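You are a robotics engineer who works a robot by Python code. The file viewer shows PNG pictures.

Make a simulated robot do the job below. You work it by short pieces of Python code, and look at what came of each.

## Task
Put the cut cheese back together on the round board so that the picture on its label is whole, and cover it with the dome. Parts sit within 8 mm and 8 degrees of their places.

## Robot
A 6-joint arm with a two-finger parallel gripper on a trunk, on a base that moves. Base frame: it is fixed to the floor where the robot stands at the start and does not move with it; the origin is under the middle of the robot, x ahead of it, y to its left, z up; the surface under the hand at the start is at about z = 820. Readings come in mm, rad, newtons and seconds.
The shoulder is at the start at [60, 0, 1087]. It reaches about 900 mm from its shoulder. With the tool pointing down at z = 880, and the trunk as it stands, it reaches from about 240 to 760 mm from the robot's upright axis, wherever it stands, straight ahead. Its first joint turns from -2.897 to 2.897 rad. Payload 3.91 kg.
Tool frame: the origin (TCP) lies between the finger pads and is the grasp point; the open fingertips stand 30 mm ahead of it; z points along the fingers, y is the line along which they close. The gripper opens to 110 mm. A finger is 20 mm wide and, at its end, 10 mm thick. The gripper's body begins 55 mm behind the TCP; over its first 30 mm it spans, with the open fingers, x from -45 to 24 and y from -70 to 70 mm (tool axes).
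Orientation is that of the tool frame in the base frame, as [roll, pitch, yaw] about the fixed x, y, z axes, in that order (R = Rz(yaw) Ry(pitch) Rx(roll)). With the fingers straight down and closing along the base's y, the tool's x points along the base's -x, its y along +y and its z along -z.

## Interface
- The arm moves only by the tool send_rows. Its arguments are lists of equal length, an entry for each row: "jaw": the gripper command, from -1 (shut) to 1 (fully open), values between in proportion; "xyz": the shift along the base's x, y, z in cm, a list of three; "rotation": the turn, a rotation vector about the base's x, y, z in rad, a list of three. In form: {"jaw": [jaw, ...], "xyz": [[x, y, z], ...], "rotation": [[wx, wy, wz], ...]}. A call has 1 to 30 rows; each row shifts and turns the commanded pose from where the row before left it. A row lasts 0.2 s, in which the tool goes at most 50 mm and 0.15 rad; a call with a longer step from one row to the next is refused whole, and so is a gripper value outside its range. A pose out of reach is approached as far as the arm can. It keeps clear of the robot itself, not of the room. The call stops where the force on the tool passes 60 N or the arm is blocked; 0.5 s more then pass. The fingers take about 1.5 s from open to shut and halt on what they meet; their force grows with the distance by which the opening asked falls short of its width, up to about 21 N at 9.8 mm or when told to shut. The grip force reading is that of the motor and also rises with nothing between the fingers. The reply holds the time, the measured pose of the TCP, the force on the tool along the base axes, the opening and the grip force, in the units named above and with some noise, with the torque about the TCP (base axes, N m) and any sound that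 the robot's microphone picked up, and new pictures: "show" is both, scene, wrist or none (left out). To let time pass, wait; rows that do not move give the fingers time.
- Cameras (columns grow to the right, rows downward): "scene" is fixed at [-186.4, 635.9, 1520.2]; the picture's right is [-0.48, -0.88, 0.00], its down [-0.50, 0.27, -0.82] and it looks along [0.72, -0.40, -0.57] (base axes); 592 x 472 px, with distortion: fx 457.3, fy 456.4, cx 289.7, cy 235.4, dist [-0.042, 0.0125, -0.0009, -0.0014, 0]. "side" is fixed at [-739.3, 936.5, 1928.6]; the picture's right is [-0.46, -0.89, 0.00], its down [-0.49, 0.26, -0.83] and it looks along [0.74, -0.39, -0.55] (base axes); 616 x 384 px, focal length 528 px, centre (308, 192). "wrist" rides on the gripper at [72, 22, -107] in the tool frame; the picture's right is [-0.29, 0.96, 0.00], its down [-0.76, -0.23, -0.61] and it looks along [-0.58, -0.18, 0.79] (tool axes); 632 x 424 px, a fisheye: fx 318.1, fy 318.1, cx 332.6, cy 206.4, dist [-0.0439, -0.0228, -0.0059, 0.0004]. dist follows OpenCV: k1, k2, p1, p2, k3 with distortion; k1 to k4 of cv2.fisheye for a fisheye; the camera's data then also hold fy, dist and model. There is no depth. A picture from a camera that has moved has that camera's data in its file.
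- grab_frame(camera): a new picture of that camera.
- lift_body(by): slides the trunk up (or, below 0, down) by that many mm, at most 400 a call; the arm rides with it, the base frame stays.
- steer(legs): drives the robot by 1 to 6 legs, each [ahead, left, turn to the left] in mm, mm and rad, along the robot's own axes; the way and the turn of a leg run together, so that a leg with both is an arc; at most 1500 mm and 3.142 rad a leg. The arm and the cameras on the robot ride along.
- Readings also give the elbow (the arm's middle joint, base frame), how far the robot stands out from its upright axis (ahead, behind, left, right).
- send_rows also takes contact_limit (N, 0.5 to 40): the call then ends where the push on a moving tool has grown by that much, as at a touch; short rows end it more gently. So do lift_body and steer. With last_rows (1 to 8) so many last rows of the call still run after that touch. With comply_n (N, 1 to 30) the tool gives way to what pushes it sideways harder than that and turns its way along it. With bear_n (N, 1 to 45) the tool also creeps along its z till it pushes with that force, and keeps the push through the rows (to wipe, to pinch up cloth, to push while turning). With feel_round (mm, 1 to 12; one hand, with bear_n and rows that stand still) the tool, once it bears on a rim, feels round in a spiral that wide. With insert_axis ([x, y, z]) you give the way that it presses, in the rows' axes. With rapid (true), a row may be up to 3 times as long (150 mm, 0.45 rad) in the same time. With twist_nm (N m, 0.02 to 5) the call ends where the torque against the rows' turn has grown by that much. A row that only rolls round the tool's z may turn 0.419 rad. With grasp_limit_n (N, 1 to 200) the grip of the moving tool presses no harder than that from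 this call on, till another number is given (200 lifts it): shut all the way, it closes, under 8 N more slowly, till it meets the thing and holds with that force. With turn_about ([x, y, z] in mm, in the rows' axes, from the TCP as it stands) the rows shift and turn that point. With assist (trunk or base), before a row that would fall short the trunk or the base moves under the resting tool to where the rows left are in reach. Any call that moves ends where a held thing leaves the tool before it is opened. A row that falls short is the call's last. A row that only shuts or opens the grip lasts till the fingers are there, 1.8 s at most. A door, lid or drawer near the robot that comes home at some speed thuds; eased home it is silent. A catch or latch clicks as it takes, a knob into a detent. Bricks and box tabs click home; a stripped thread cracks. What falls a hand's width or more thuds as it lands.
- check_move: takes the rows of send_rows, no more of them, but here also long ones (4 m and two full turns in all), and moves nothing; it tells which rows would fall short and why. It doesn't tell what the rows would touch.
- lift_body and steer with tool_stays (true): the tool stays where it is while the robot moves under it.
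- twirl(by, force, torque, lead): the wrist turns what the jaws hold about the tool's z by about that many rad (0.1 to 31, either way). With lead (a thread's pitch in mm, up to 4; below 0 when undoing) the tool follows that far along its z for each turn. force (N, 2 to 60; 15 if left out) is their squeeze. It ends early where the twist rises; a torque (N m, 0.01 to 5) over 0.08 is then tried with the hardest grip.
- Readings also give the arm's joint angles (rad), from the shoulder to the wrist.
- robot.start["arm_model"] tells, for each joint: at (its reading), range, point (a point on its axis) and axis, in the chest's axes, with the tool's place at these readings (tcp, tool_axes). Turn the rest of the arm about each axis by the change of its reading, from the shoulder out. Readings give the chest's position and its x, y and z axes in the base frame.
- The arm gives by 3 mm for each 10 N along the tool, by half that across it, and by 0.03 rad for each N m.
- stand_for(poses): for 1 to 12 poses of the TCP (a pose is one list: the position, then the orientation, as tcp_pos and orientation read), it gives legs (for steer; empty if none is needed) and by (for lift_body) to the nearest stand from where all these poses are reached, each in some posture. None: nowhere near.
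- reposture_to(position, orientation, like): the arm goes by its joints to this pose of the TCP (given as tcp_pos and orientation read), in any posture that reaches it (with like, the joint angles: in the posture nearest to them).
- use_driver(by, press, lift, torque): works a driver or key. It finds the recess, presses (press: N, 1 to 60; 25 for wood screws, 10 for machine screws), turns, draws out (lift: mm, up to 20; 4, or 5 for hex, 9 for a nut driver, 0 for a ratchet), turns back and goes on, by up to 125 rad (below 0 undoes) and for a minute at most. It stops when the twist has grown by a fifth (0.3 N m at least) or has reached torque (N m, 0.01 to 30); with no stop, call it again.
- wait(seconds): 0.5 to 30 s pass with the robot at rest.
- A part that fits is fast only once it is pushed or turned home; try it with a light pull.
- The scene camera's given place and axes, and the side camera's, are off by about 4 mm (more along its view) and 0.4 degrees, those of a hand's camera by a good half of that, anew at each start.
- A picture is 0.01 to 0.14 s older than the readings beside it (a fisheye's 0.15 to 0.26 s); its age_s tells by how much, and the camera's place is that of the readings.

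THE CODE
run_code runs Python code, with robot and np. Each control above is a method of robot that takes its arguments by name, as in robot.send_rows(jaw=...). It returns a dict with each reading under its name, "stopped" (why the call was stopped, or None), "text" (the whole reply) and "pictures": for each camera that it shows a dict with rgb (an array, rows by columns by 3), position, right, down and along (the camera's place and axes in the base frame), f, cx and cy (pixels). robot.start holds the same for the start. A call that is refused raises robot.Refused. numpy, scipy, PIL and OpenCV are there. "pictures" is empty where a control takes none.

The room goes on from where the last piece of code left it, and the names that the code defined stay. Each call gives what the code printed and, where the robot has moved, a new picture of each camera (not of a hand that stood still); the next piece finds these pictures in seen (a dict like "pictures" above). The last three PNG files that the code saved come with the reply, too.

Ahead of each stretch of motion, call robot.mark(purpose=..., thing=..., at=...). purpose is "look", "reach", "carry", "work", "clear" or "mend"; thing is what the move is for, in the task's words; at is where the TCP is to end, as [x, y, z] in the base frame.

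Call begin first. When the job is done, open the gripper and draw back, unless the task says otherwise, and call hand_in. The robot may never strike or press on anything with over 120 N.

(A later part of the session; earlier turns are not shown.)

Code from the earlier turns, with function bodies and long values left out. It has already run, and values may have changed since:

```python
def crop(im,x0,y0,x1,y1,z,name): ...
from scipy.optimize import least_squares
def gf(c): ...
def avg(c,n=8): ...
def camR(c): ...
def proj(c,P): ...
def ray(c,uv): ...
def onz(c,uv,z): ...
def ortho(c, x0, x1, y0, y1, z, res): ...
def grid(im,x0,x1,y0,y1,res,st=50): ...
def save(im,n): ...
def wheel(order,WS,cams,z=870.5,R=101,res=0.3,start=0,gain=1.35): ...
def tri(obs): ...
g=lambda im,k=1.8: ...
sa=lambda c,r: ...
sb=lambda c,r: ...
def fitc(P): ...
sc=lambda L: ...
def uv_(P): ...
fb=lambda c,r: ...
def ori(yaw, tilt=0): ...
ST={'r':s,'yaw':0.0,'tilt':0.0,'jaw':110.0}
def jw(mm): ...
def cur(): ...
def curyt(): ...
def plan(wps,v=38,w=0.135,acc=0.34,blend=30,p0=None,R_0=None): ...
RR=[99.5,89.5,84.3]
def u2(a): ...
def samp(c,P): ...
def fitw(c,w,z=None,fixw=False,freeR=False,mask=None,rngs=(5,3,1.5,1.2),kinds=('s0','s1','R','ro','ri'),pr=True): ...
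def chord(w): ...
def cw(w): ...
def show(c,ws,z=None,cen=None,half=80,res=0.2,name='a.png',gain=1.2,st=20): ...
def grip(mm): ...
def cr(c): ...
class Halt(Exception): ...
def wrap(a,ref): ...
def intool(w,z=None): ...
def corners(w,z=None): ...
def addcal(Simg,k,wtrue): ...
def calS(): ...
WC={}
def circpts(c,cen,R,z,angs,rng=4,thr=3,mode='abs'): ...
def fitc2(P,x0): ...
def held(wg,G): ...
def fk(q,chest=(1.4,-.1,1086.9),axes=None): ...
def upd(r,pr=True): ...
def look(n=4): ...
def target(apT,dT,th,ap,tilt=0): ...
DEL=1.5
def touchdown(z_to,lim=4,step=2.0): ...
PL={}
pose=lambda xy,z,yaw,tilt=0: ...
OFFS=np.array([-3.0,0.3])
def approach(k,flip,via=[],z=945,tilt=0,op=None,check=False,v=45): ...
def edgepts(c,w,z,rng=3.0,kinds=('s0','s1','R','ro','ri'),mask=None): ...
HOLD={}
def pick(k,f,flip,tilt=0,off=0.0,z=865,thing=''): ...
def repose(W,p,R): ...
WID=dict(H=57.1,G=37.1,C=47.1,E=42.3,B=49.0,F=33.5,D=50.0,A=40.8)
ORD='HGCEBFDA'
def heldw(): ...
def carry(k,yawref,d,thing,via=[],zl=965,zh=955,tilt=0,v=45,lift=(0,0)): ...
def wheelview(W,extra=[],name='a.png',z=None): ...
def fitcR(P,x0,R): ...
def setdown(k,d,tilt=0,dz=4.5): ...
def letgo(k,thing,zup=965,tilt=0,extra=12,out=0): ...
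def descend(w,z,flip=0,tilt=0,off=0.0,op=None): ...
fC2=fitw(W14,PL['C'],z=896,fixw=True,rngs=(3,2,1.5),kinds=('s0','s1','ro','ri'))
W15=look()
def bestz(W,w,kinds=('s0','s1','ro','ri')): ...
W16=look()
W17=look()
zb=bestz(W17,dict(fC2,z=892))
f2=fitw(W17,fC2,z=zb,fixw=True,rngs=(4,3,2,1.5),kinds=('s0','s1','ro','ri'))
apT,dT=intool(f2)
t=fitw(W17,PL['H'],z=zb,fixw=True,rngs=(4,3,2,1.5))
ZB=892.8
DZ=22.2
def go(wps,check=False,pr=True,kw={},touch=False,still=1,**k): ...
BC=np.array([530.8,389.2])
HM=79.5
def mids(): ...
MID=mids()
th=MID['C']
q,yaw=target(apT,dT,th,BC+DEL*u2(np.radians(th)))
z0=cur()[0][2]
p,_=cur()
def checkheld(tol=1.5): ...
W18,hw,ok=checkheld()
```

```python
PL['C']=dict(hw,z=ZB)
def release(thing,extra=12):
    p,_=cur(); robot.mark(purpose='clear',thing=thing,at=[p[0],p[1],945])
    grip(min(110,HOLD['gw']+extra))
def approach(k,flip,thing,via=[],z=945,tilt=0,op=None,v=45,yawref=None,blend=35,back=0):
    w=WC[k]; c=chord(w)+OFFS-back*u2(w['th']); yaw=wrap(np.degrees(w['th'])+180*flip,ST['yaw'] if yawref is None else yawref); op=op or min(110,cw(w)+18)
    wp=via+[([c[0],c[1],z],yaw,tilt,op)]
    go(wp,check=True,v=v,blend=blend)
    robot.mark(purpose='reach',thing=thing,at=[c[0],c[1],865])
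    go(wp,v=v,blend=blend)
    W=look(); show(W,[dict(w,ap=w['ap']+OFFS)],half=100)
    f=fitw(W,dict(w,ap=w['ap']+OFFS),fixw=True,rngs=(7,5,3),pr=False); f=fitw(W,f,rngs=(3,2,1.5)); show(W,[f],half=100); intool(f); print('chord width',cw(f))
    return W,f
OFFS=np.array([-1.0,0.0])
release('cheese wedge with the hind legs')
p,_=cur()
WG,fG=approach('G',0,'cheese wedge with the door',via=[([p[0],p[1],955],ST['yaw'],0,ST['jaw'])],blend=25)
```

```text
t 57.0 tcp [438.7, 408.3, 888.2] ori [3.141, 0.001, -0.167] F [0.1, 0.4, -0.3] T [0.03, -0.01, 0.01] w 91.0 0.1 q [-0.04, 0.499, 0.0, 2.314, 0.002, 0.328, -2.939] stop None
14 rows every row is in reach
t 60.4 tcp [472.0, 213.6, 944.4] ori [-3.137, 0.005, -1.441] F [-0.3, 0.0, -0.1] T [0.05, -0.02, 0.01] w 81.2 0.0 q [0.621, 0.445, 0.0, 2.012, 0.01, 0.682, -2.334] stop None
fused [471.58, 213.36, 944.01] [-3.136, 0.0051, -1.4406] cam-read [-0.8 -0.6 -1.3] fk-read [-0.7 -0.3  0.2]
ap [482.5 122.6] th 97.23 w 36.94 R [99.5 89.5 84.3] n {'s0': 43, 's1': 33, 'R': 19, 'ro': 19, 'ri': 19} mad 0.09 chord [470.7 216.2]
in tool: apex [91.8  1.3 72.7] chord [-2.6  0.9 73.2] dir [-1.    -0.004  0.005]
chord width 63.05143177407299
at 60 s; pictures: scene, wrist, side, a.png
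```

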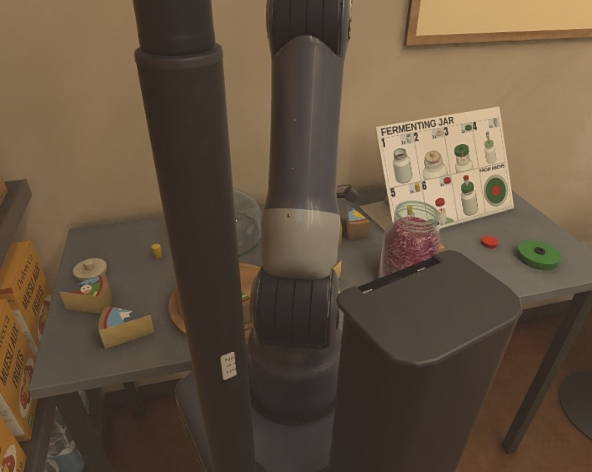

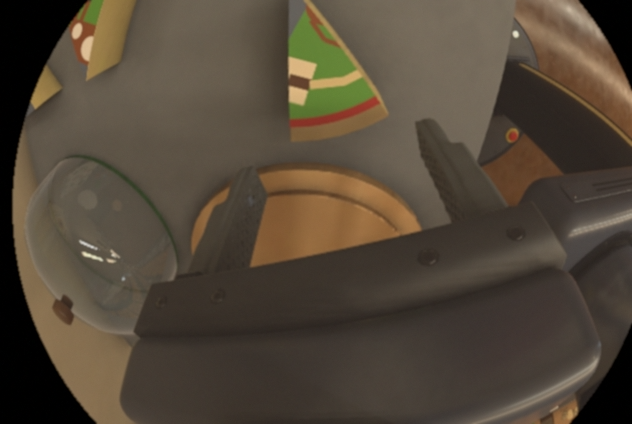

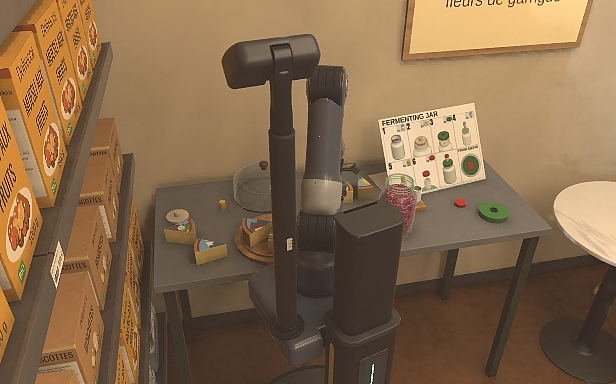

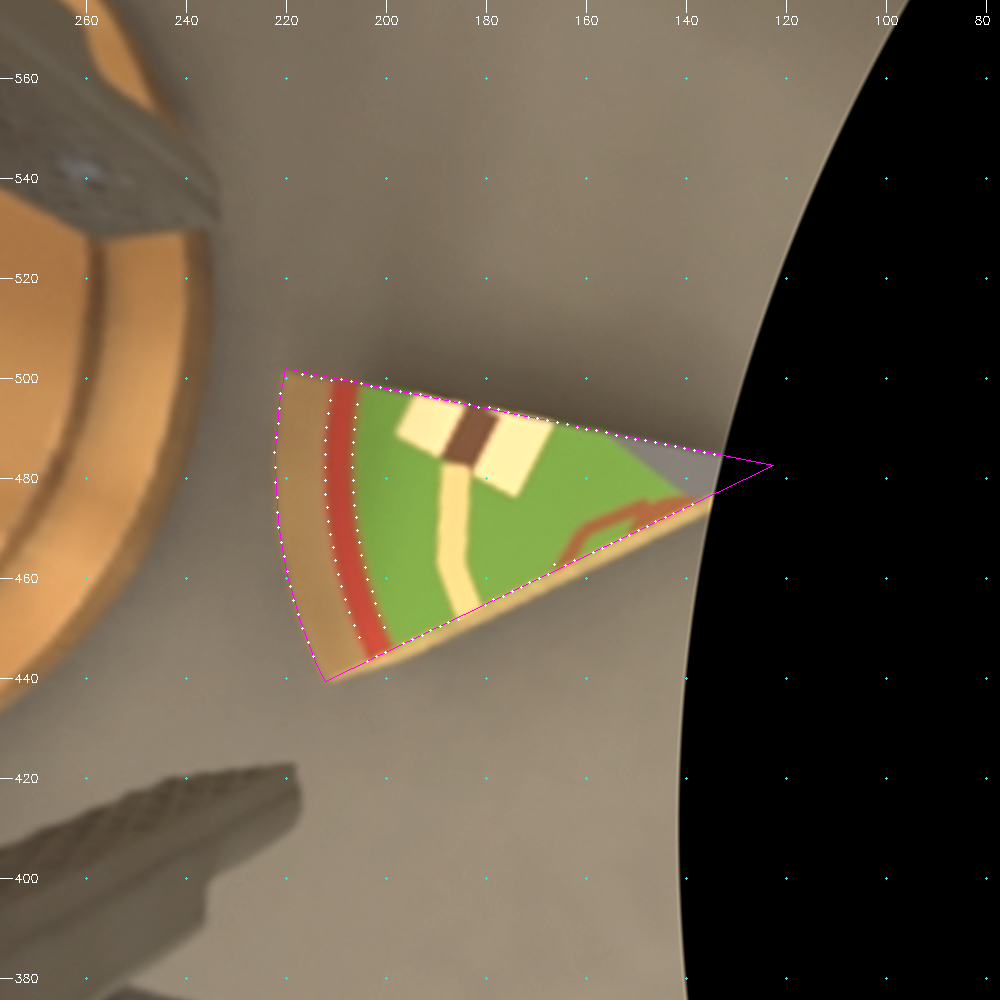

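```python
K4=('s0','s1','ro','ri')
def pick(k,f,flip,tilt=0,off=0.0,z=865,thing=''):
    descend(f,z,flip,tilt,off)
    W=look(); f1=fitw(W,f,fixw=True,rngs=(3,2,1.5),kinds=K4); intool(f1)
    if len(f1['E'])<35 or np.linalg.norm(chord(f1)-chord(f))>4: show(W,[f1]); raise Halt('wedge not where expected')
    grip(0)
    W=look(); f2=fitw(W,f1,fixw=True,rngs=(3,2,1.5),kinds=K4); apT,dT=intool(f2); show(W,[f2],name='b.png')
    HOLD.update(k=k,w=f2,G=cur(),apT=apT,dT=dT,W=W,gw=ST['r']['grip_width'])
    print('grip',ST['r']['grip_width'],'chord',round(cw(f2),1),'w from grip',np.degrees(2*np.arcsin(ST['r']['grip_width']/2/RR[0])).round(2))
    if abs(ST['r']['grip_width']-cw(f2))>4: raise Halt('odd width')
def carry(k,yawref,d,thing,via=[],zl=960,zh=950,tilt=0,v=45,lift=(0,0),blend=30):
    th=MID[k]; q,yaw=target(HOLD['apT'],HOLD['dT'],th,BC+d*u2(np.radians(th)),tilt); yaw=wrap(yaw,yawref); p,_=cur()
    wp=[([p[0]+lift[0],p[1]+lift[1],zl],ST['yaw'],tilt,0)]+via+[([q[0],q[1],zh],yaw,tilt,0)]
    go(wp,check=True,v=v,blend=blend)
    robot.mark(purpose='carry',thing=thing,at=[q[0],q[1],HOLD['G'][0][2]+DZ])
    go(wp,v=v,blend=blend)
    W,hw,ok=checkheld(); wheelview(W); return W,ok
pick('G',fG,0,off=2.0,thing='cheese wedge with the door')
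WID['G']=37.0; MID=mids()
W19,ok=carry('G',126,26,'cheese wedge with the door',zl=965)
```

```text
t 64.1 tcp [468.8, 218.9, 864.1] ori [3.139, -0.005, -1.449] F [-0.2, -0.8, -0.6] T [0.0, 0.02, 0.01] w 81.2 0.0 q [0.604, 0.675, 0.0, 2.051, -0.007, 0.414, -2.293] stop None
fused [468.12, 219.05, 864.91] [3.1396, -0.0033, -1.4507] cam-read [-0.9  0.6  1.1] fk-read [-1.8 -0.1  2.1]
ap [481.7 121.9] th 97.14 w 36.94 R [99.5 89.5 84.3] n {'s0': 41, 's1': 31, 'ro': 19, 'ri': 19} mad 0.1 chord [469.9 215.5]
in tool: apex [98.1 -1.8 -5.6] chord [ 3.7 -1.4 -5.9] dir [-1.     0.005 -0.003]
t 65.1 tcp [467.4, 220.7, 865.4] ori [3.139, -0.003, -1.449] F [0.9, 0.1, 0.7] T [-0.18, -0.03, 0.03] w 63.0 20.8 q [0.606, 0.677, 0.0, 2.053, -0.005, 0.412, -2.297] stop None
fused [466.95, 219.72, 865.09] [3.1404, -0.002, -1.4496] cam-read [-0.4 -1.8 -1. ] fk-read [-1.5 -1.7  0. ]
ap [480.5 122.2] th 97.86 w 36.94 R [99.5 89.5 84.3] n {'s0': 40, 's1': 29, 'ro': 19, 'ri': 19} mad 0.1 chord [467.6 215.6]
in tool: apex [98.5 -1.7 -5.5] chord [ 4.1 -0.2 -5.7] dir [-1.     0.016 -0.002]
grip 63.0 chord 63.1 w from grip 36.91
12 rows every row is in reach
t 68.3 tcp [456.2, 486.4, 951.5] ori [3.139, -0.003, -0.943] F [-0.1, -0.7, -1.7] T [0.06, 0.03, 0.02] w 63.0 20.9 q [-0.347, 0.309, 0.0, 2.187, -0.007, 0.648, -1.847] stop None
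fused [456.09, 485.78, 951.05] [3.1396, -0.0034, -0.9451] cam-read [ 0.  -1.2 -1.3] fk-read [-0.5 -1.1 -0.1]
ap [515.2 406.9] th 126.85 w 37.06 R [99.5 89.5 84.3] n {'s0': 40, 's1': 29, 'ro': 19, 'ri': 19} mad 0.1 chord [458.6 482.4]
held at [-15.7  17.7] 126.77 level
at 68 s; pictures: scene, wrist, side, b.png, a.png
```

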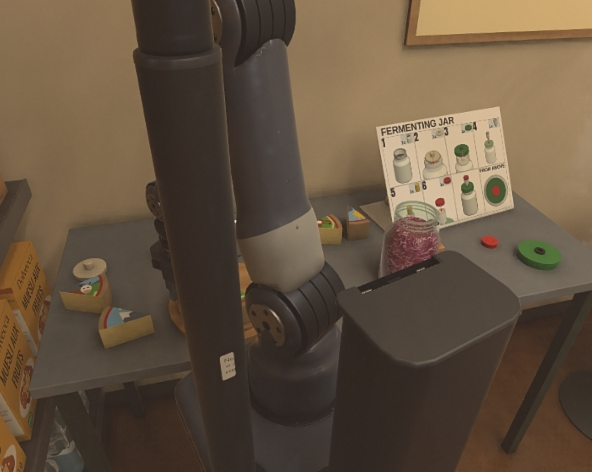

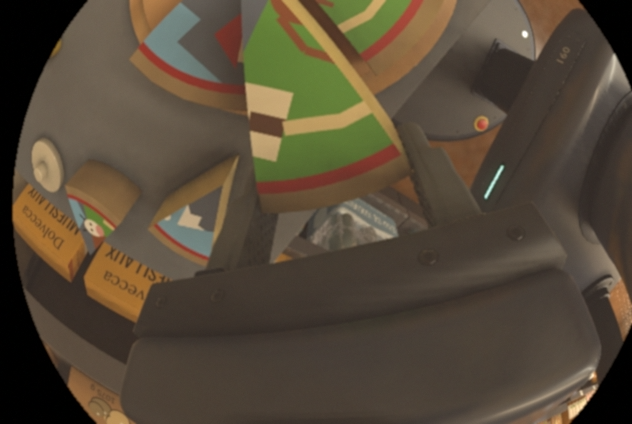

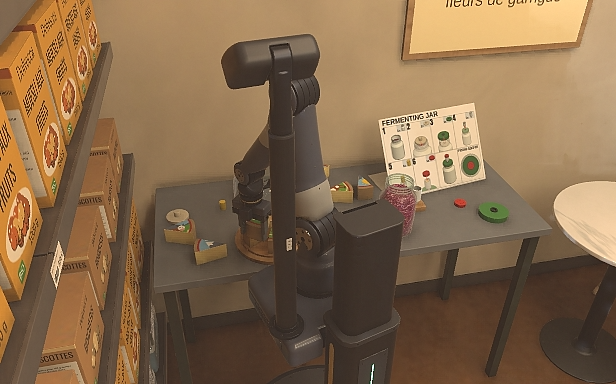

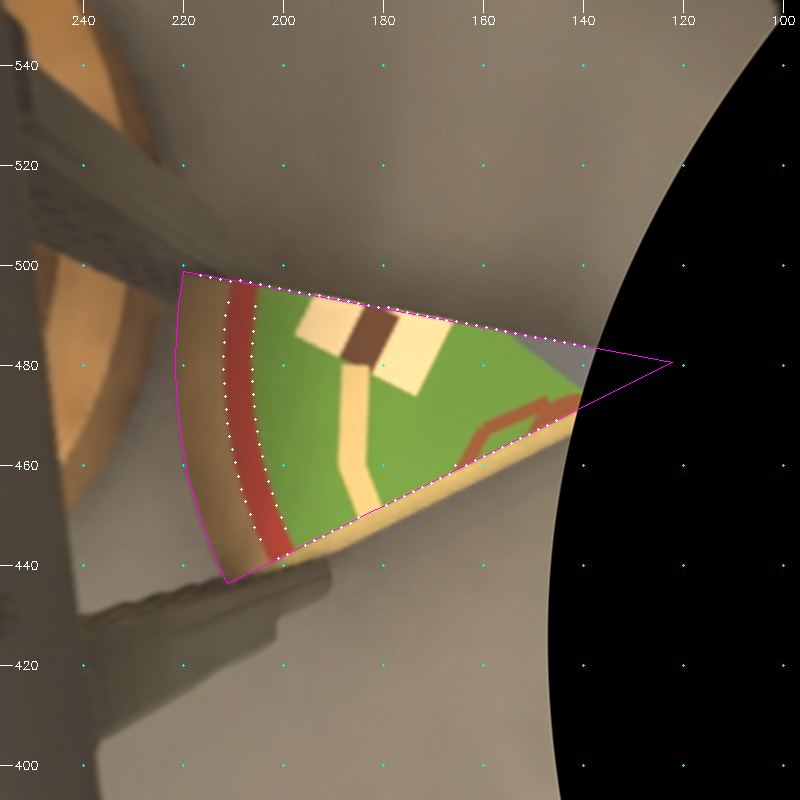

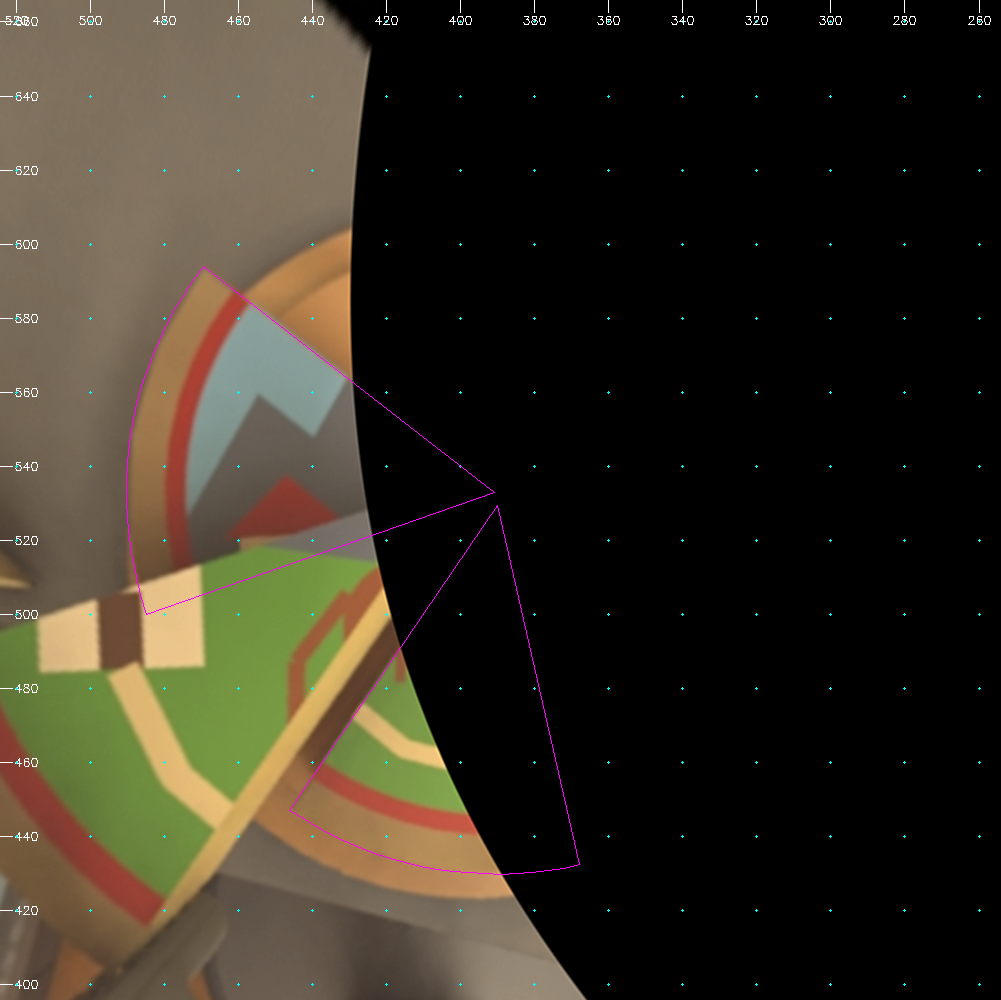

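```python
def slot(k):
    i=ORD.index(k); a,b=PL[ORD[i-1]],PL[ORD[(i+1)%8]]
    a1=a['th']+a['w']/2; b0=b['th']-b['w']/2; b0=a1+(b0-a1)%(2*np.pi)
    ca=a['ap']+RR[0]*u2(a1); cb=b['ap']+RR[0]*u2(b0); w=np.radians(WID[k])
    th=(a1+b0)/2; ap=(ca+cb)/2-RR[0]*np.cos(w/2)*u2(th)
    print('slot',k,'angle',np.degrees(b0-a1).round(1),'mouth',np.linalg.norm(ca-cb).round(1),'chord',(2*RR[0]*np.sin(w/2)).round(1),'apex',(ap-BC).round(1),'th',np.degrees(th).round(1))
    return ap,th
def lower(ap,th,d0,d1,tilt=0):
    """down at radial offset d0, in to d1, touch down"""
    z=HOLD['G'][0][2]+DZ; thd=np.degrees(th)
    qa,yaw=target(HOLD['apT'],HOLD['dT'],thd,ap+d0*u2(th),tilt); qb,_=target(HOLD['apT'],HOLD['dT'],thd,ap+d1*u2(th),tilt)
    go([([qa[0],qa[1],z+52],yaw,tilt,0),([qa[0],qa[1],z+5],yaw,tilt,0),([qb[0],qb[1],z+3.5],yaw,tilt,0)],v=14,blend=8,still=0)
    r=touchdown(z-8,lim=3.5,step=1.5)
    if not r['stopped']: raise Halt('no touch')
    return checkheld()
apG,thG=slot('G')
e=10-(HOLD['apT'][0]-RR[0]*np.cos(HOLD['w']['w']/2)); print('e',e)
W20,hw,ok=lower(apG,thG,22,e+5)
wheelview(W20,[hw])
```

```text
slot G angle 36.5 mouth 65.5 chord 63.1 apex [0.3 1.3] th 127.5
e 5.880216843104918
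t 70.4 tcp [466.1, 478.5, 889.2] ori [3.138, -0.002, -0.927] F [-0.1, -0.6, -2.8] T [0.02, 0.02, 0.05] w 63.0 20.9 q [-0.309, 0.536, 0.0, 2.194, -0.005, 0.415, -1.902] stop None
t 71.7 tcp [465.9, 479.0, 886.2] ori [3.138, -0.002, -0.927] F [0.0, -0.5, -2.2] T [0.03, 0.05, 0.0] w 63.0 21.2 q [-0.311, 0.548, 0.0, 2.194, -0.005, 0.403, -1.902] stop stopped in row 4: the force on the tool changed by as much as was asked; the commanded pose now lies on the row's line, as far along as the tool got
fused [465.42, 479.15, 886.42] [3.1382, -0.0009, -0.9272] cam-read [-0.8  0.6  0.2] fk-read [-1.1 -0.2  0.8]
ap [525.9 401.5] th 127.9 w 37.18 R [99.5 89.5 84.3] n {'s0': 38, 's1': 8, 'ro': 19, 'ri': 19} mad 0.12 chord [468.  475.9]
held at [-4.9 12.2] 127.79 level
at 72 s; pictures: scene, wrist, side, a.png
```

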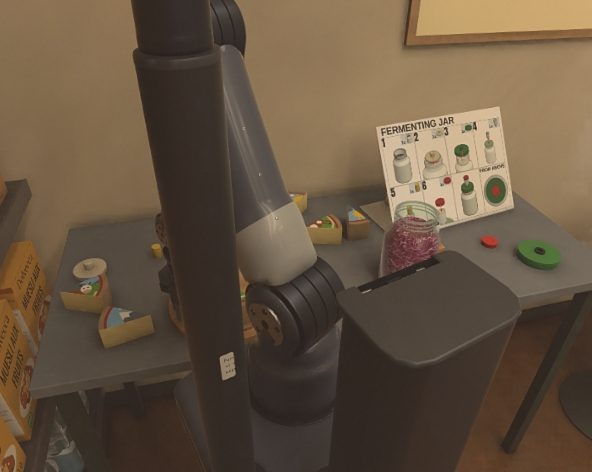

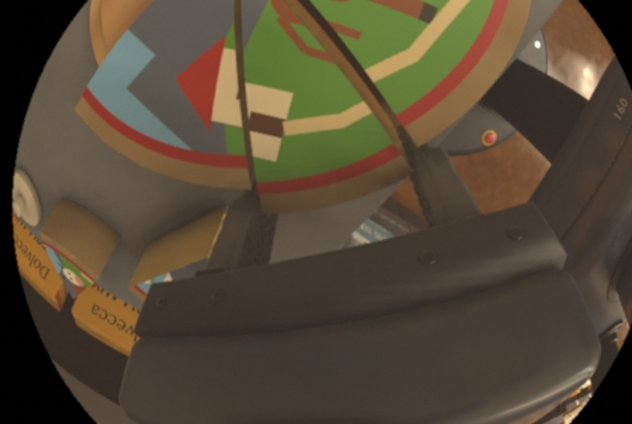

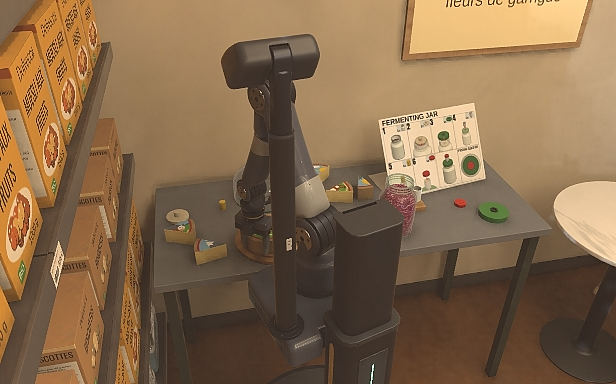

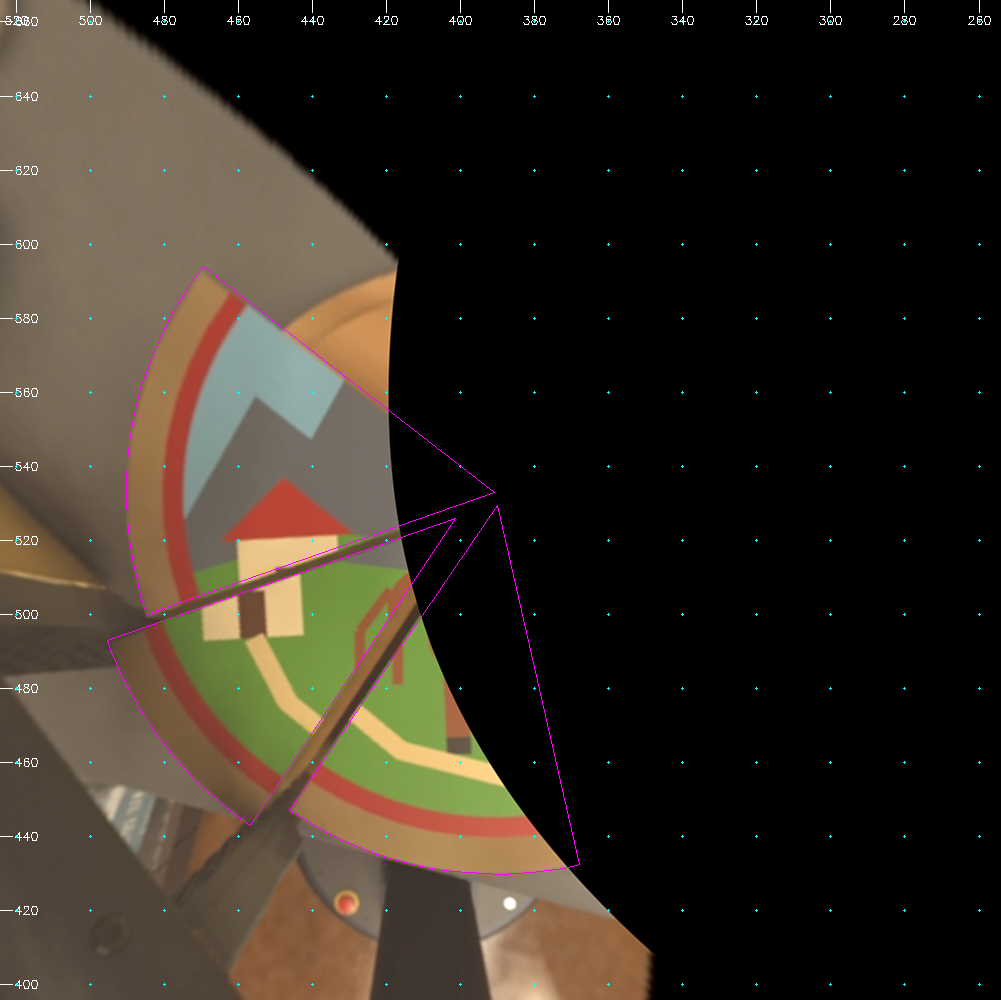

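```python
PUSHX=10.0
def pushhome(k,hw,ap,th,thing,flip=0,tilt=0,short=0.5):
    g_=max(HOLD['gw']-20,36); xr=np.sqrt(RR[0]**2-(g_/2)**2)+PUSHX
    p,_=cur(); z=p[2]; op=min(110,HOLD['gw']+8)
    a=hw['ap']+(xr+3)*u2(hw['th']); b=ap+(xr+short)*u2(th)
    ya=wrap(np.degrees(hw['th'])+180*flip,ST['yaw']); yb=wrap(np.degrees(th)+180*flip,ST['yaw'])
    robot.mark(purpose='work',thing=thing,at=[b[0],b[1],z])
    grip(op); ST['r']=dict(ST['r'],tcp_pos=p.tolist())
    go([([a[0],a[1],z],ya,tilt,op)],v=12,still=0,pr=False)
    grip(g_); W=look(); f=fitw(W,hw,z=ZB,fixw=True,rngs=(2.5,1.5),kinds=K4); intool(f)
    if np.linalg.norm(f['ap']-hw['ap'])>4: wheelview(W,[f]); raise Halt('wedge moved at release')
    b=b+(f['ap']-hw['ap'])*0
    go([([b[0],b[1],z],yb,tilt,g_)],v=4,w=.03,acc=.6,kw=dict(contact_limit=8))
    W=look(); p,R=cur(); d=u2(th)
    f=fitw(W,dict(ap=p[:2]-xr*d,th=th,w=hw['w']),z=ZB,fixw=True,rngs=(3,2,1.5),kinds=K4); intool(f); print('xr',xr.round(1),'off target',(f['ap']-ap).round(1),'radial',((f['ap']-ap)@d).round(1))
    PL[k]=f; wheelview(W); return W
W21=pushhome('G',hw,apG,thG,'cheese wedge with the door')
```

```text
t 72.3 tcp [465.7, 478.5, 885.9] ori [-3.136, 0.0, -0.926] F [-0.1, 0.4, 0.3] T [-0.02, 0.06, 0.0] w 71.3 0.0 q [-0.304, 0.548, 0.0, 2.197, 0.009, 0.393, -1.922] stop None
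t 74.0 tcp [458.9, 486.2, 886.7] ori [3.134, -0.005, -0.916] F [0.3, -0.2, 1.0] T [-0.01, -0.01, 0.0] w 43.1 0.1 q [-0.353, 0.545, 0.0, 2.206, -0.01, 0.398, -1.864] stop None
fused [458.1, 486.89, 886.9] [3.1345, -0.003, -0.9182] cam-read [-1.2  1.2  0.7] fk-read [-1.9  1.3 -0.1]
ap [526.4 400.3] th 127.91 w 36.94 R [99.5 89.5 84.3] n {'s0': 35, 's1': 7, 'ro': 19, 'ri': 19} mad 0.14 chord [468.4 474.8]
in tool: apex [110.3  -1.7  -5.6] chord [15.9 -0.8 -5.9] dir [-1.     0.009 -0.003]
t 75.4 tcp [466.8, 476.8, 886.1] ori [3.141, 0.001, -0.91] F [0.1, 1.3, 0.3] T [0.0, 0.0, 0.02] w 43.1 0.0 q [-0.302, 0.546, 0.0, 2.197, 0.003, 0.398, -1.936] stop None
fused [466.14, 476.71, 886.16] [3.1412, 0.002, -0.9117] cam-read [-1.  -0.5 -0.6] fk-read [-1.6  0.3  1.1]
ap [531.6 392.4] th 127.57 w 36.94 R [99.5 89.5 84.3] n {'s0': 36, 's1': 2, 'ro': 19, 'ri': 19} mad 0.18 chord [474.1 467.2]
in tool: apex [ 1.067e+02 -1.000e-01 -6.900e+00] chord [12.3 -0.5 -6.7] dir [-1.    -0.003  0.002]
xr 107.1 off target [0.5 1.9] radial 1.2
at 75 s; pictures: scene, wrist, side, a.png
```

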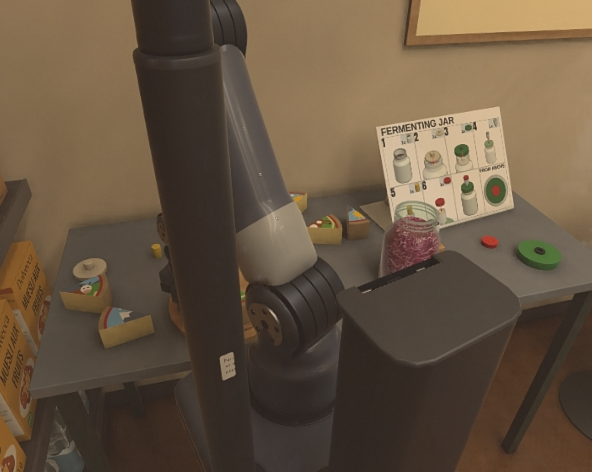

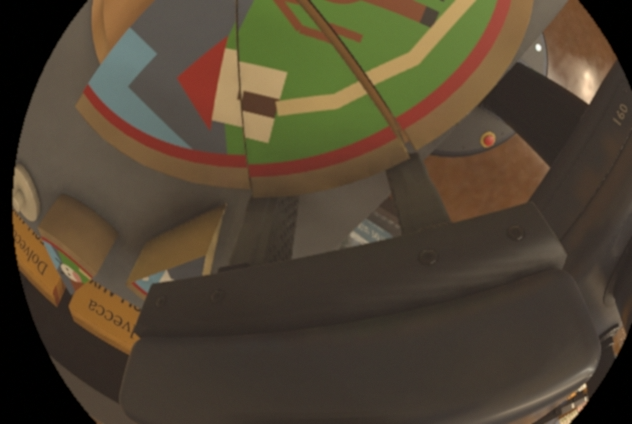

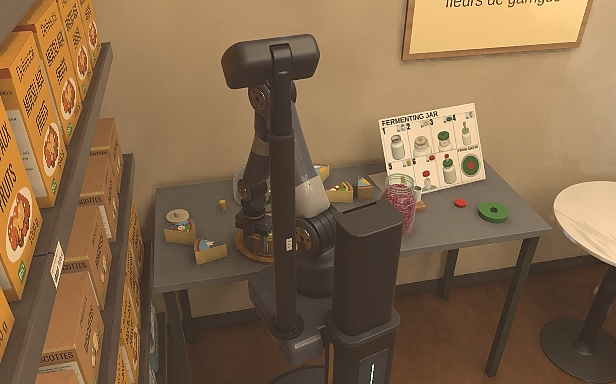

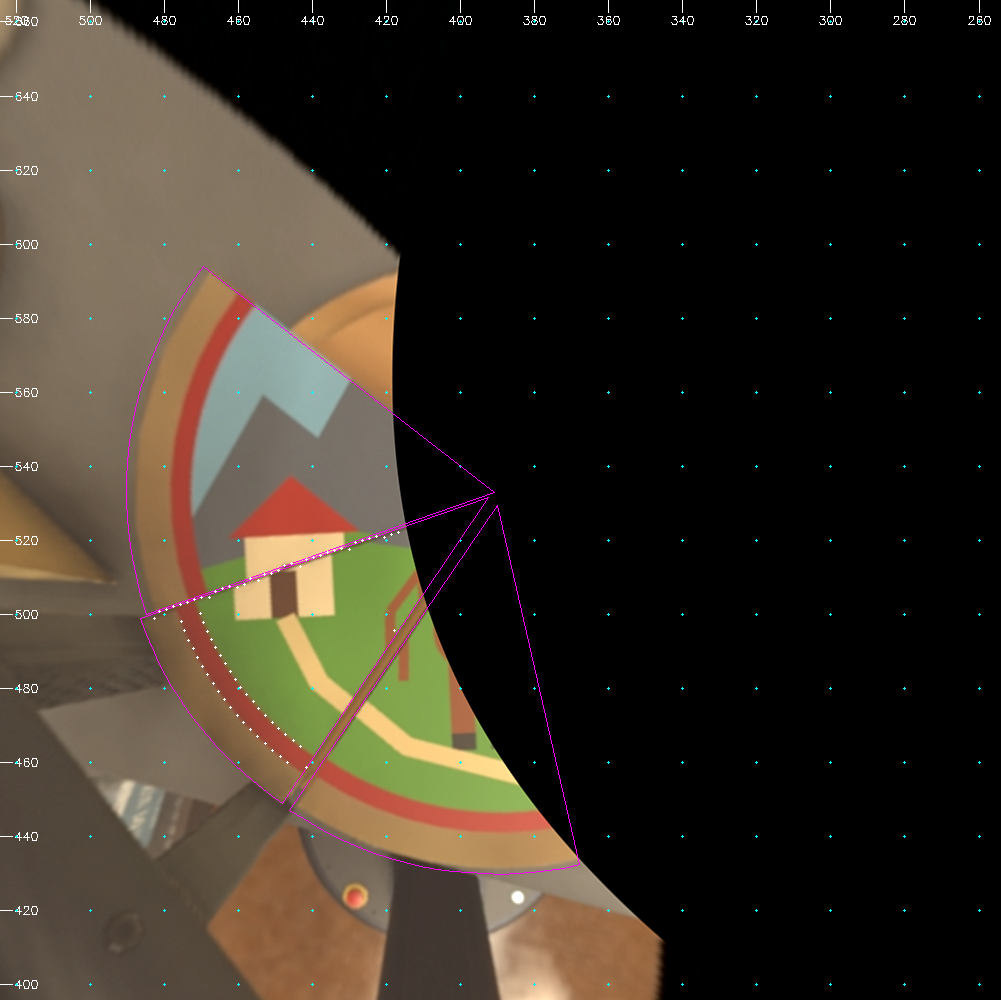

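```python
def register(W,skip=(),apply=True):
    """shift of the hand's pose that makes the placed wedges' rings match"""
    tot=np.zeros(3); W2=dict(W)
    for rng in(3.0,1.5):
        P=[];A=[];Rr=[]
        for k,w in PL.items():
            if k in skip: continue
            for kd,p,g_ in edgepts(W2,w,ZB,rng,('ro','ri')):
                if g_>12: P.append(p);A.append(w['ap']);Rr.append(RR[1] if kd=='ro' else RR[2])
        if len(P)<20: print('register: few points',len(P)); return W
        P=np.array(P);A=np.array(A);Rr=np.array(Rr); c=W2['position']; H=c[2]-ZB
        f=least_squares(lambda x:np.r_[np.linalg.norm(c[:2]+x[:2]+(P-c[:2])*(1+x[2]/H)-A,axis=1)-Rr,(tot+x)*np.array([.5,.5,.7])],np.zeros(3),loss='cauchy',f_scale=.4)
        tot+=f.x; W2['position']=W2['position']+f.x
    print('register',tot.round(1),'n',len(P),'mad',np.median(abs(f.fun)).round(2))
    if apply: ST['r']=dict(ST['r'],tcp_pos=(np.array(ST['r']['tcp_pos'])+tot).tolist())
    return W2
W21r=register(W21,skip='G')
f=fitw(W21r,PL['G'],z=ZB,fixw=True,rngs=(3,2,1.5),kinds=K4); dr=(f['ap']-apG)@u2(thG); print('off',(f['ap']-apG).round(1),dr)
p,_=cur(); n=min(max(dr-0.3,0),3); d=u2(thG)
robot.mark(purpose='work',thing='cheese wedge with the door',at=[*(p[:2]-n*d),p[2]])
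go([([*(p[:2]-n*d),p[2]],ST['yaw'],0,ST['jaw'])],v=3,acc=1,kw=dict(contact_limit=8))
W22=register(look(),skip='G'); PL['G']=fitw(W22,dict(f,ap=f['ap']-n*d),z=ZB,fixw=True,rngs=(3,2,1.5),kinds=K4); print((PL['G']['ap']-apG).round(1)); PL['G'].pop('E'); wheelview(W22,name='c.png')
p,_=cur(); o=p[:2]+6*d
robot.mark(purpose='clear',thing='cheese wedge with the door',at=[o[0],o[1],950])
WB,fB=approach('B',1,'cheese wedge with the cow\'s head',via=[([*(p[:2]+5*d),p[2]+4],ST['yaw'],0,ST['jaw']),([*(p[:2]+7*d),952],ST['yaw'],0,ST['jaw'])],blend=22,z=955,op=98)
```

```text
register [-0.6  1.2  1.5] n 105 mad 0.11
ap [531.1 394.7] th 127.62 w 36.94 R [99.5 89.5 84.3] n {'s0': 37, 's1': 3, 'ro': 19, 'ri': 19} mad 0.21 chord [473.5 469.5]
off [0.  4.2] 3.2842254945971283
t 76.3 tcp [468.0, 475.0, 886.7] ori [3.141, 0.0, -0.919] F [-1.2, 0.5, -0.5] T [0.01, 0.02, 0.03] w 43.1 0.0 q [-0.291, 0.552, 0.0, 2.192, 0.002, 0.4, -1.936] stop None
fused [467.86, 475.09, 886.43] [3.1409, 0.0004, -0.9199] cam-read [ 0.2  0.6 -0.5] fk-read [-1.  -0.5 -0.5]
register [-0.1  0.8  0.4] n 107 mad 0.12
ap [532.2 391.6] th 127.53 w 36.94 R [99.5 89.5 84.3] n {'s0': 14, 's1': 3, 'ro': 19, 'ri': 19} mad 0.17 chord [474.7 466.5]
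[1.1 1.1]
12 rows every row is in reach
t 80.1 tcp [656.5, 623.9, 955.5] ori [-3.138, 0.0, -1.819] F [0.4, -0.2, 0.5] T [-0.02, -0.01, 0.02] w 97.8 0.0 q [-0.471, 0.771, 0.0, 1.375, -0.002, 0.99, -0.853] stop None
fused [656.54, 623.74, 955.42] [-3.1382, 0.0011, -1.8191] cam-read [ 0.1 -0.3 -0.3] fk-read [ 0.1 -0.3  0. ]
ap [683.6 712.3] th -104.72 w 49.33 R [99.5 89.5 84.3] n {'s0': 38, 's1': 34, 'R': 17, 'ro': 26, 'ri': 26} mad 0.09 chord [660.6 624.8]
in tool: apex [-92.4  -4.2  84.7] chord [-2.  -3.4 84.6] dir [ 1.     0.009 -0.001]
chord width 83.04912067573417
at 80 s; pictures: scene, wrist, side, c.png, a.png
```

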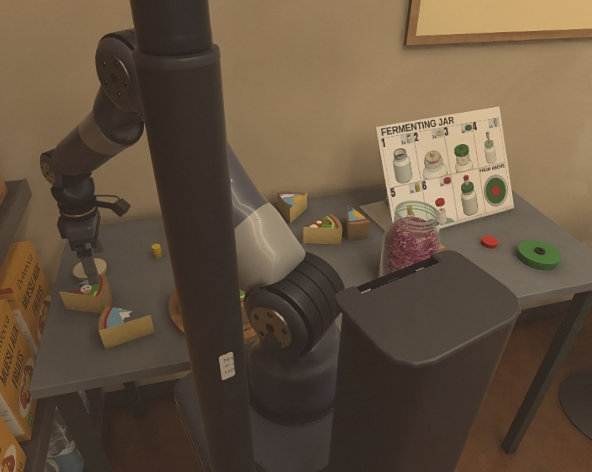

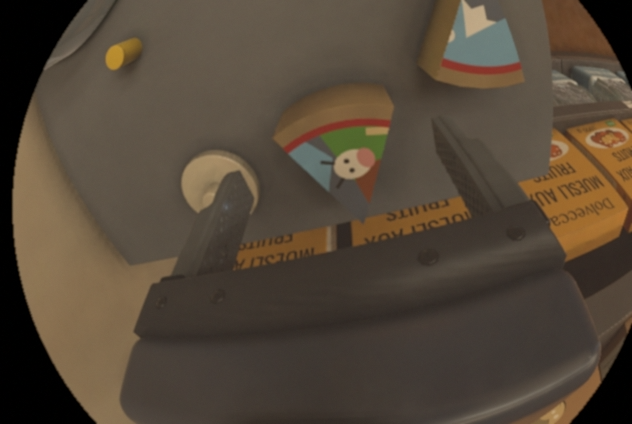

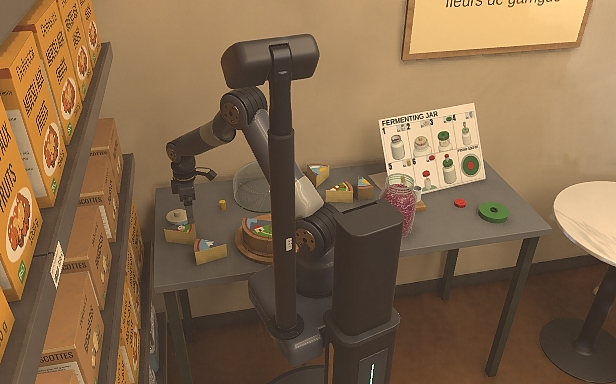

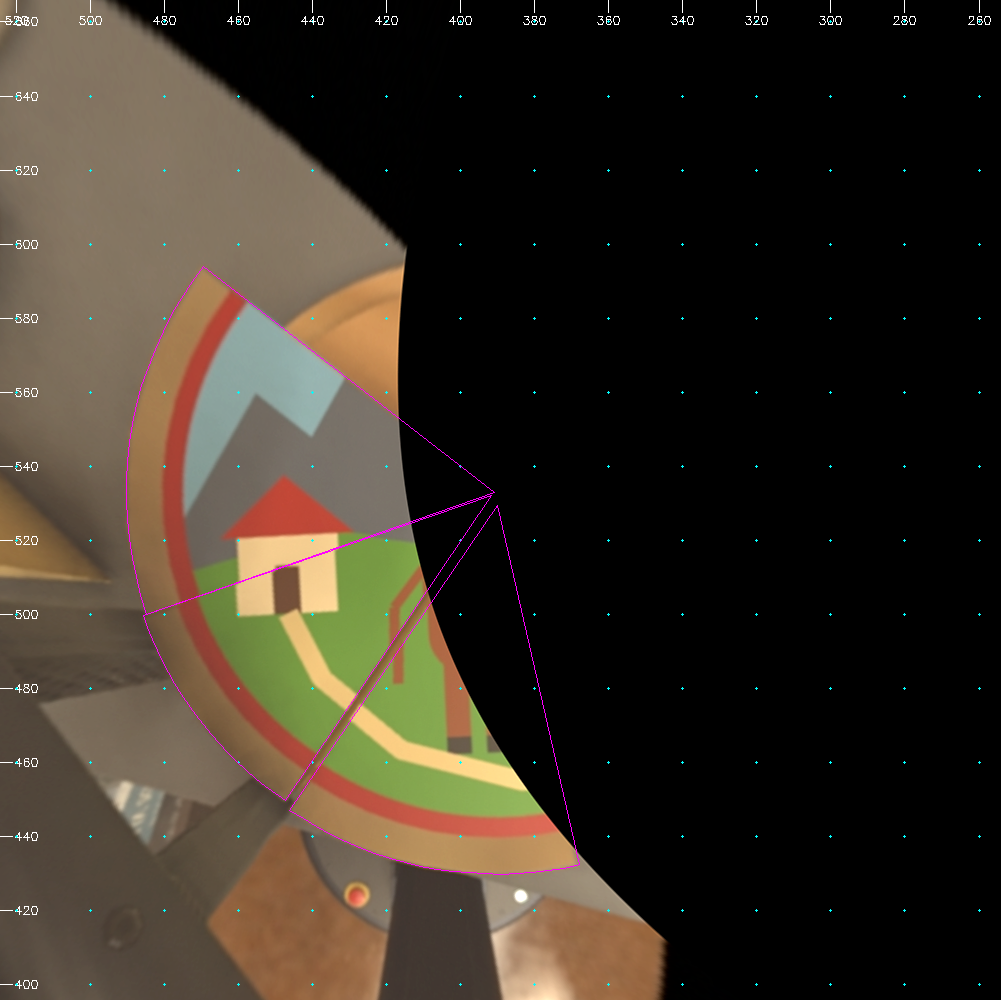

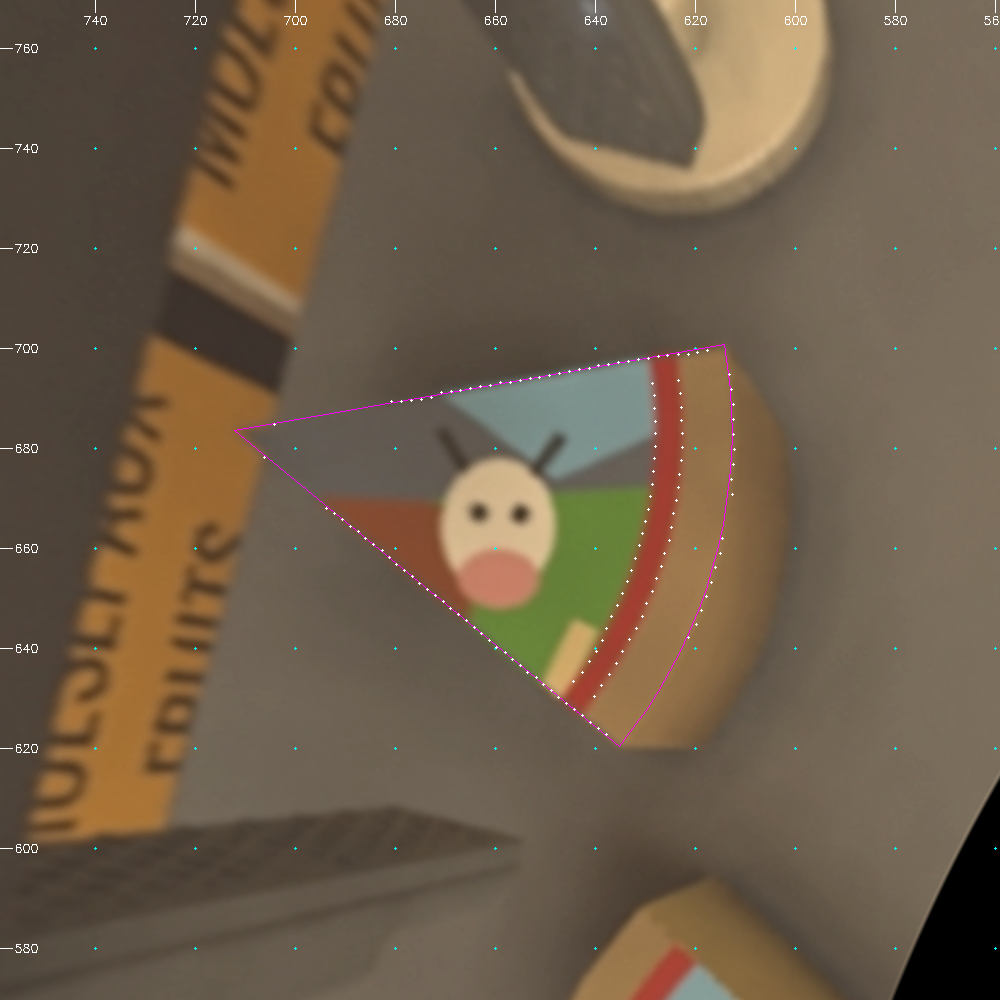

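```python
fA=fitw(WB,WC['A'],rngs=(4,3,2,1.5)); WC['A']=dict(fA); WID['A']=float(np.degrees(fA['w'])); WID['B']=49.3; MID=mids(); print(MID,sum(WID.values()))
cA=corners(fA)[1,:2]; Rb=ori(np.degrees(fB['th'])+180); print('A corner in tool',Rb.inv().apply(np.r_[cA-chord(fB),0]).round(1))
assert abs(Rb.inv().apply(np.r_[cA-chord(fB),0])[1])>49+20
robot.mark(purpose='reach',thing='cheese wedge with the cow\'s head',at=[*chord(fB),865])
pick('B',fB,1,off=0.0)
```

```text
ap [518.9 559. ] th 66.66 w 41.25 R [99.5 89.5 84.3] n {'s0': 22, 's1': 23, 'R': 21, 'ro': 21, 'ri': 21} mad 0.14 chord [555.8 644.5]
{'H': 79.5, 'G': 126.85616705326957, 'C': 169.21233410653915, 'E': 214.2185011598087, 'B': 260.32466821307827, 'F': 302.0308352663478, 'D': 344.0870023196174, 'A': 390.0185011598087} 357.55066357384345
A corner in tool [12.8 71.7  0. ]
t 84.2 tcp [660.8, 624.7, 864.3] ori [-3.138, -0.001, -1.826] F [-0.3, 0.5, -0.2] T [0.01, 0.0, 0.01] w 97.8 0.1 q [-0.469, 0.951, 0.0, 1.379, -0.003, 0.81, -0.845] stop None
fused [660.84, 624.35, 864.3] [-3.1383, -0.0006, -1.827] cam-read [ 0.6 -0.9 -0.1] fk-read [-0.7 -0.2  0.2]
ap [682.5 710.9] th -104.14 w 49.33 R [99.5 89.5 84.3] n {'s0': 13, 's1': 12, 'ro': 26, 'ri': 26} mad 0.09 chord [660.4 623.2]
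in tool: apex [-89.2   1.   -6.6] chord [ 1.2  0.1 -6.5] dir [ 1.    -0.009  0.001]
t 85.2 tcp [661.3, 624.7, 864.6] ori [3.14, -0.004, -1.826] F [-0.4, -0.3, 0.5] T [0.04, -0.02, 0.04] w 82.7 21.0 q [-0.469, 0.953, 0.0, 1.374, -0.003, 0.815, -0.846] stop None
fused [661.63, 624.86, 864.45] [3.1413, -0.0029, -1.8268] cam-read [ 1.4  0.4 -0.5] fk-read [-0.6  0.2  0.1]
ap [684.4 712.1] th -104.52 w 49.33 R [99.5 89.5 84.3] n {'s0': 13, 's1': 10, 'ro': 26, 'ri': 26} mad 0.08 chord [661.7 624.5]
in tool: apex [-90.1   0.   -6.6] chord [ 0.3 -0.2 -6.3] dir [ 1.    -0.003  0.003]
grip 82.7 chord 83.0 w from grip 49.11
at 85 s; pictures: scene, wrist, side, b.png
```

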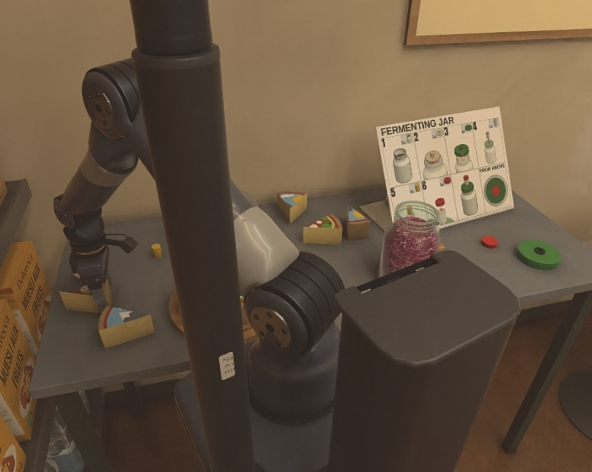

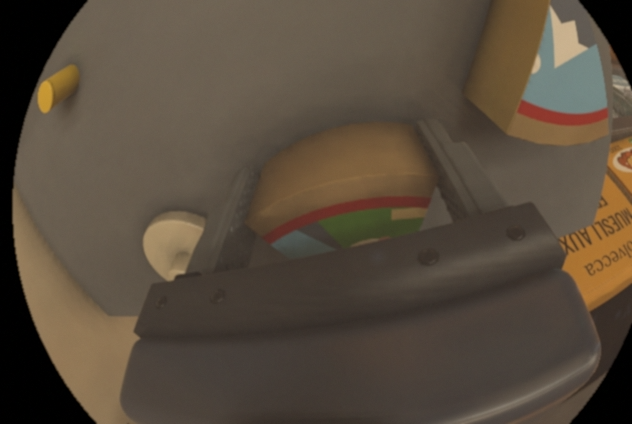

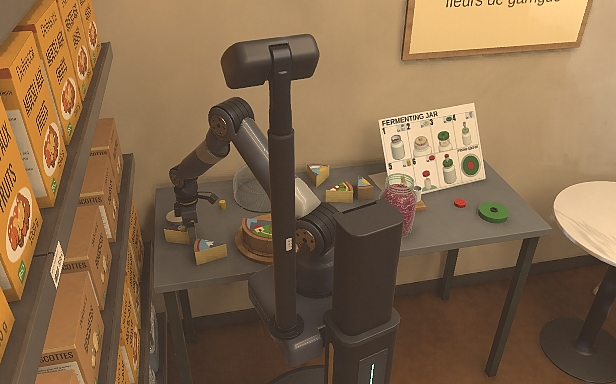

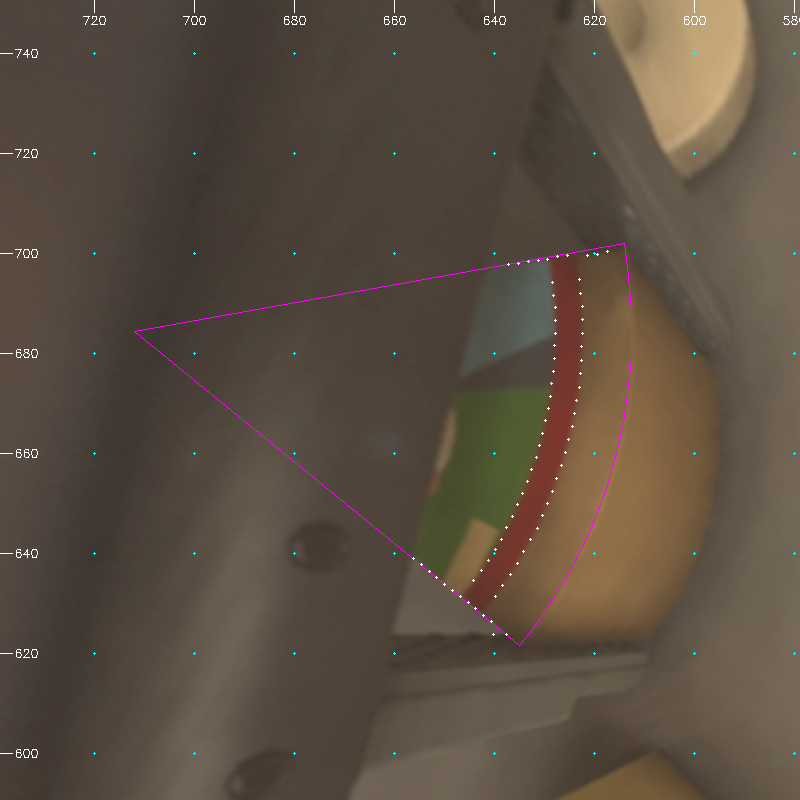

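```python
BC=np.array([531.3,389.5])
W23,ok=carry('B',80,10,'cheese wedge with the cow\'s head',zl=975,zh=955)
```

```text
14 rows every row is in reach
t 88.8 tcp [513.5, 292.5, 956.4] ori [3.14, 0.0, -1.741] F [0.2, 0.4, -2.4] T [-0.05, -0.03, 0.01] w 82.7 20.9 q [0.333, 0.417, 0.0, 1.998, -0.002, 0.728, -1.735] stop None
fused [513.56, 291.84, 955.68] [3.1408, 0.0001, -1.7423] cam-read [ 0.3 -1.  -1.8] fk-read [-0.2 -1.4 -0.6]
ap [528.8 380.5] th -99.73 w 48.85 R [99.5 89.5 84.3] n {'s0': 13, 's1': 13, 'ro': 26, 'ri': 25} mad 0.08 chord [513.5 291.2]
held at [-2.4 -8.9] -99.68 level
at 89 s; pictures: scene, wrist, side, a.png
```

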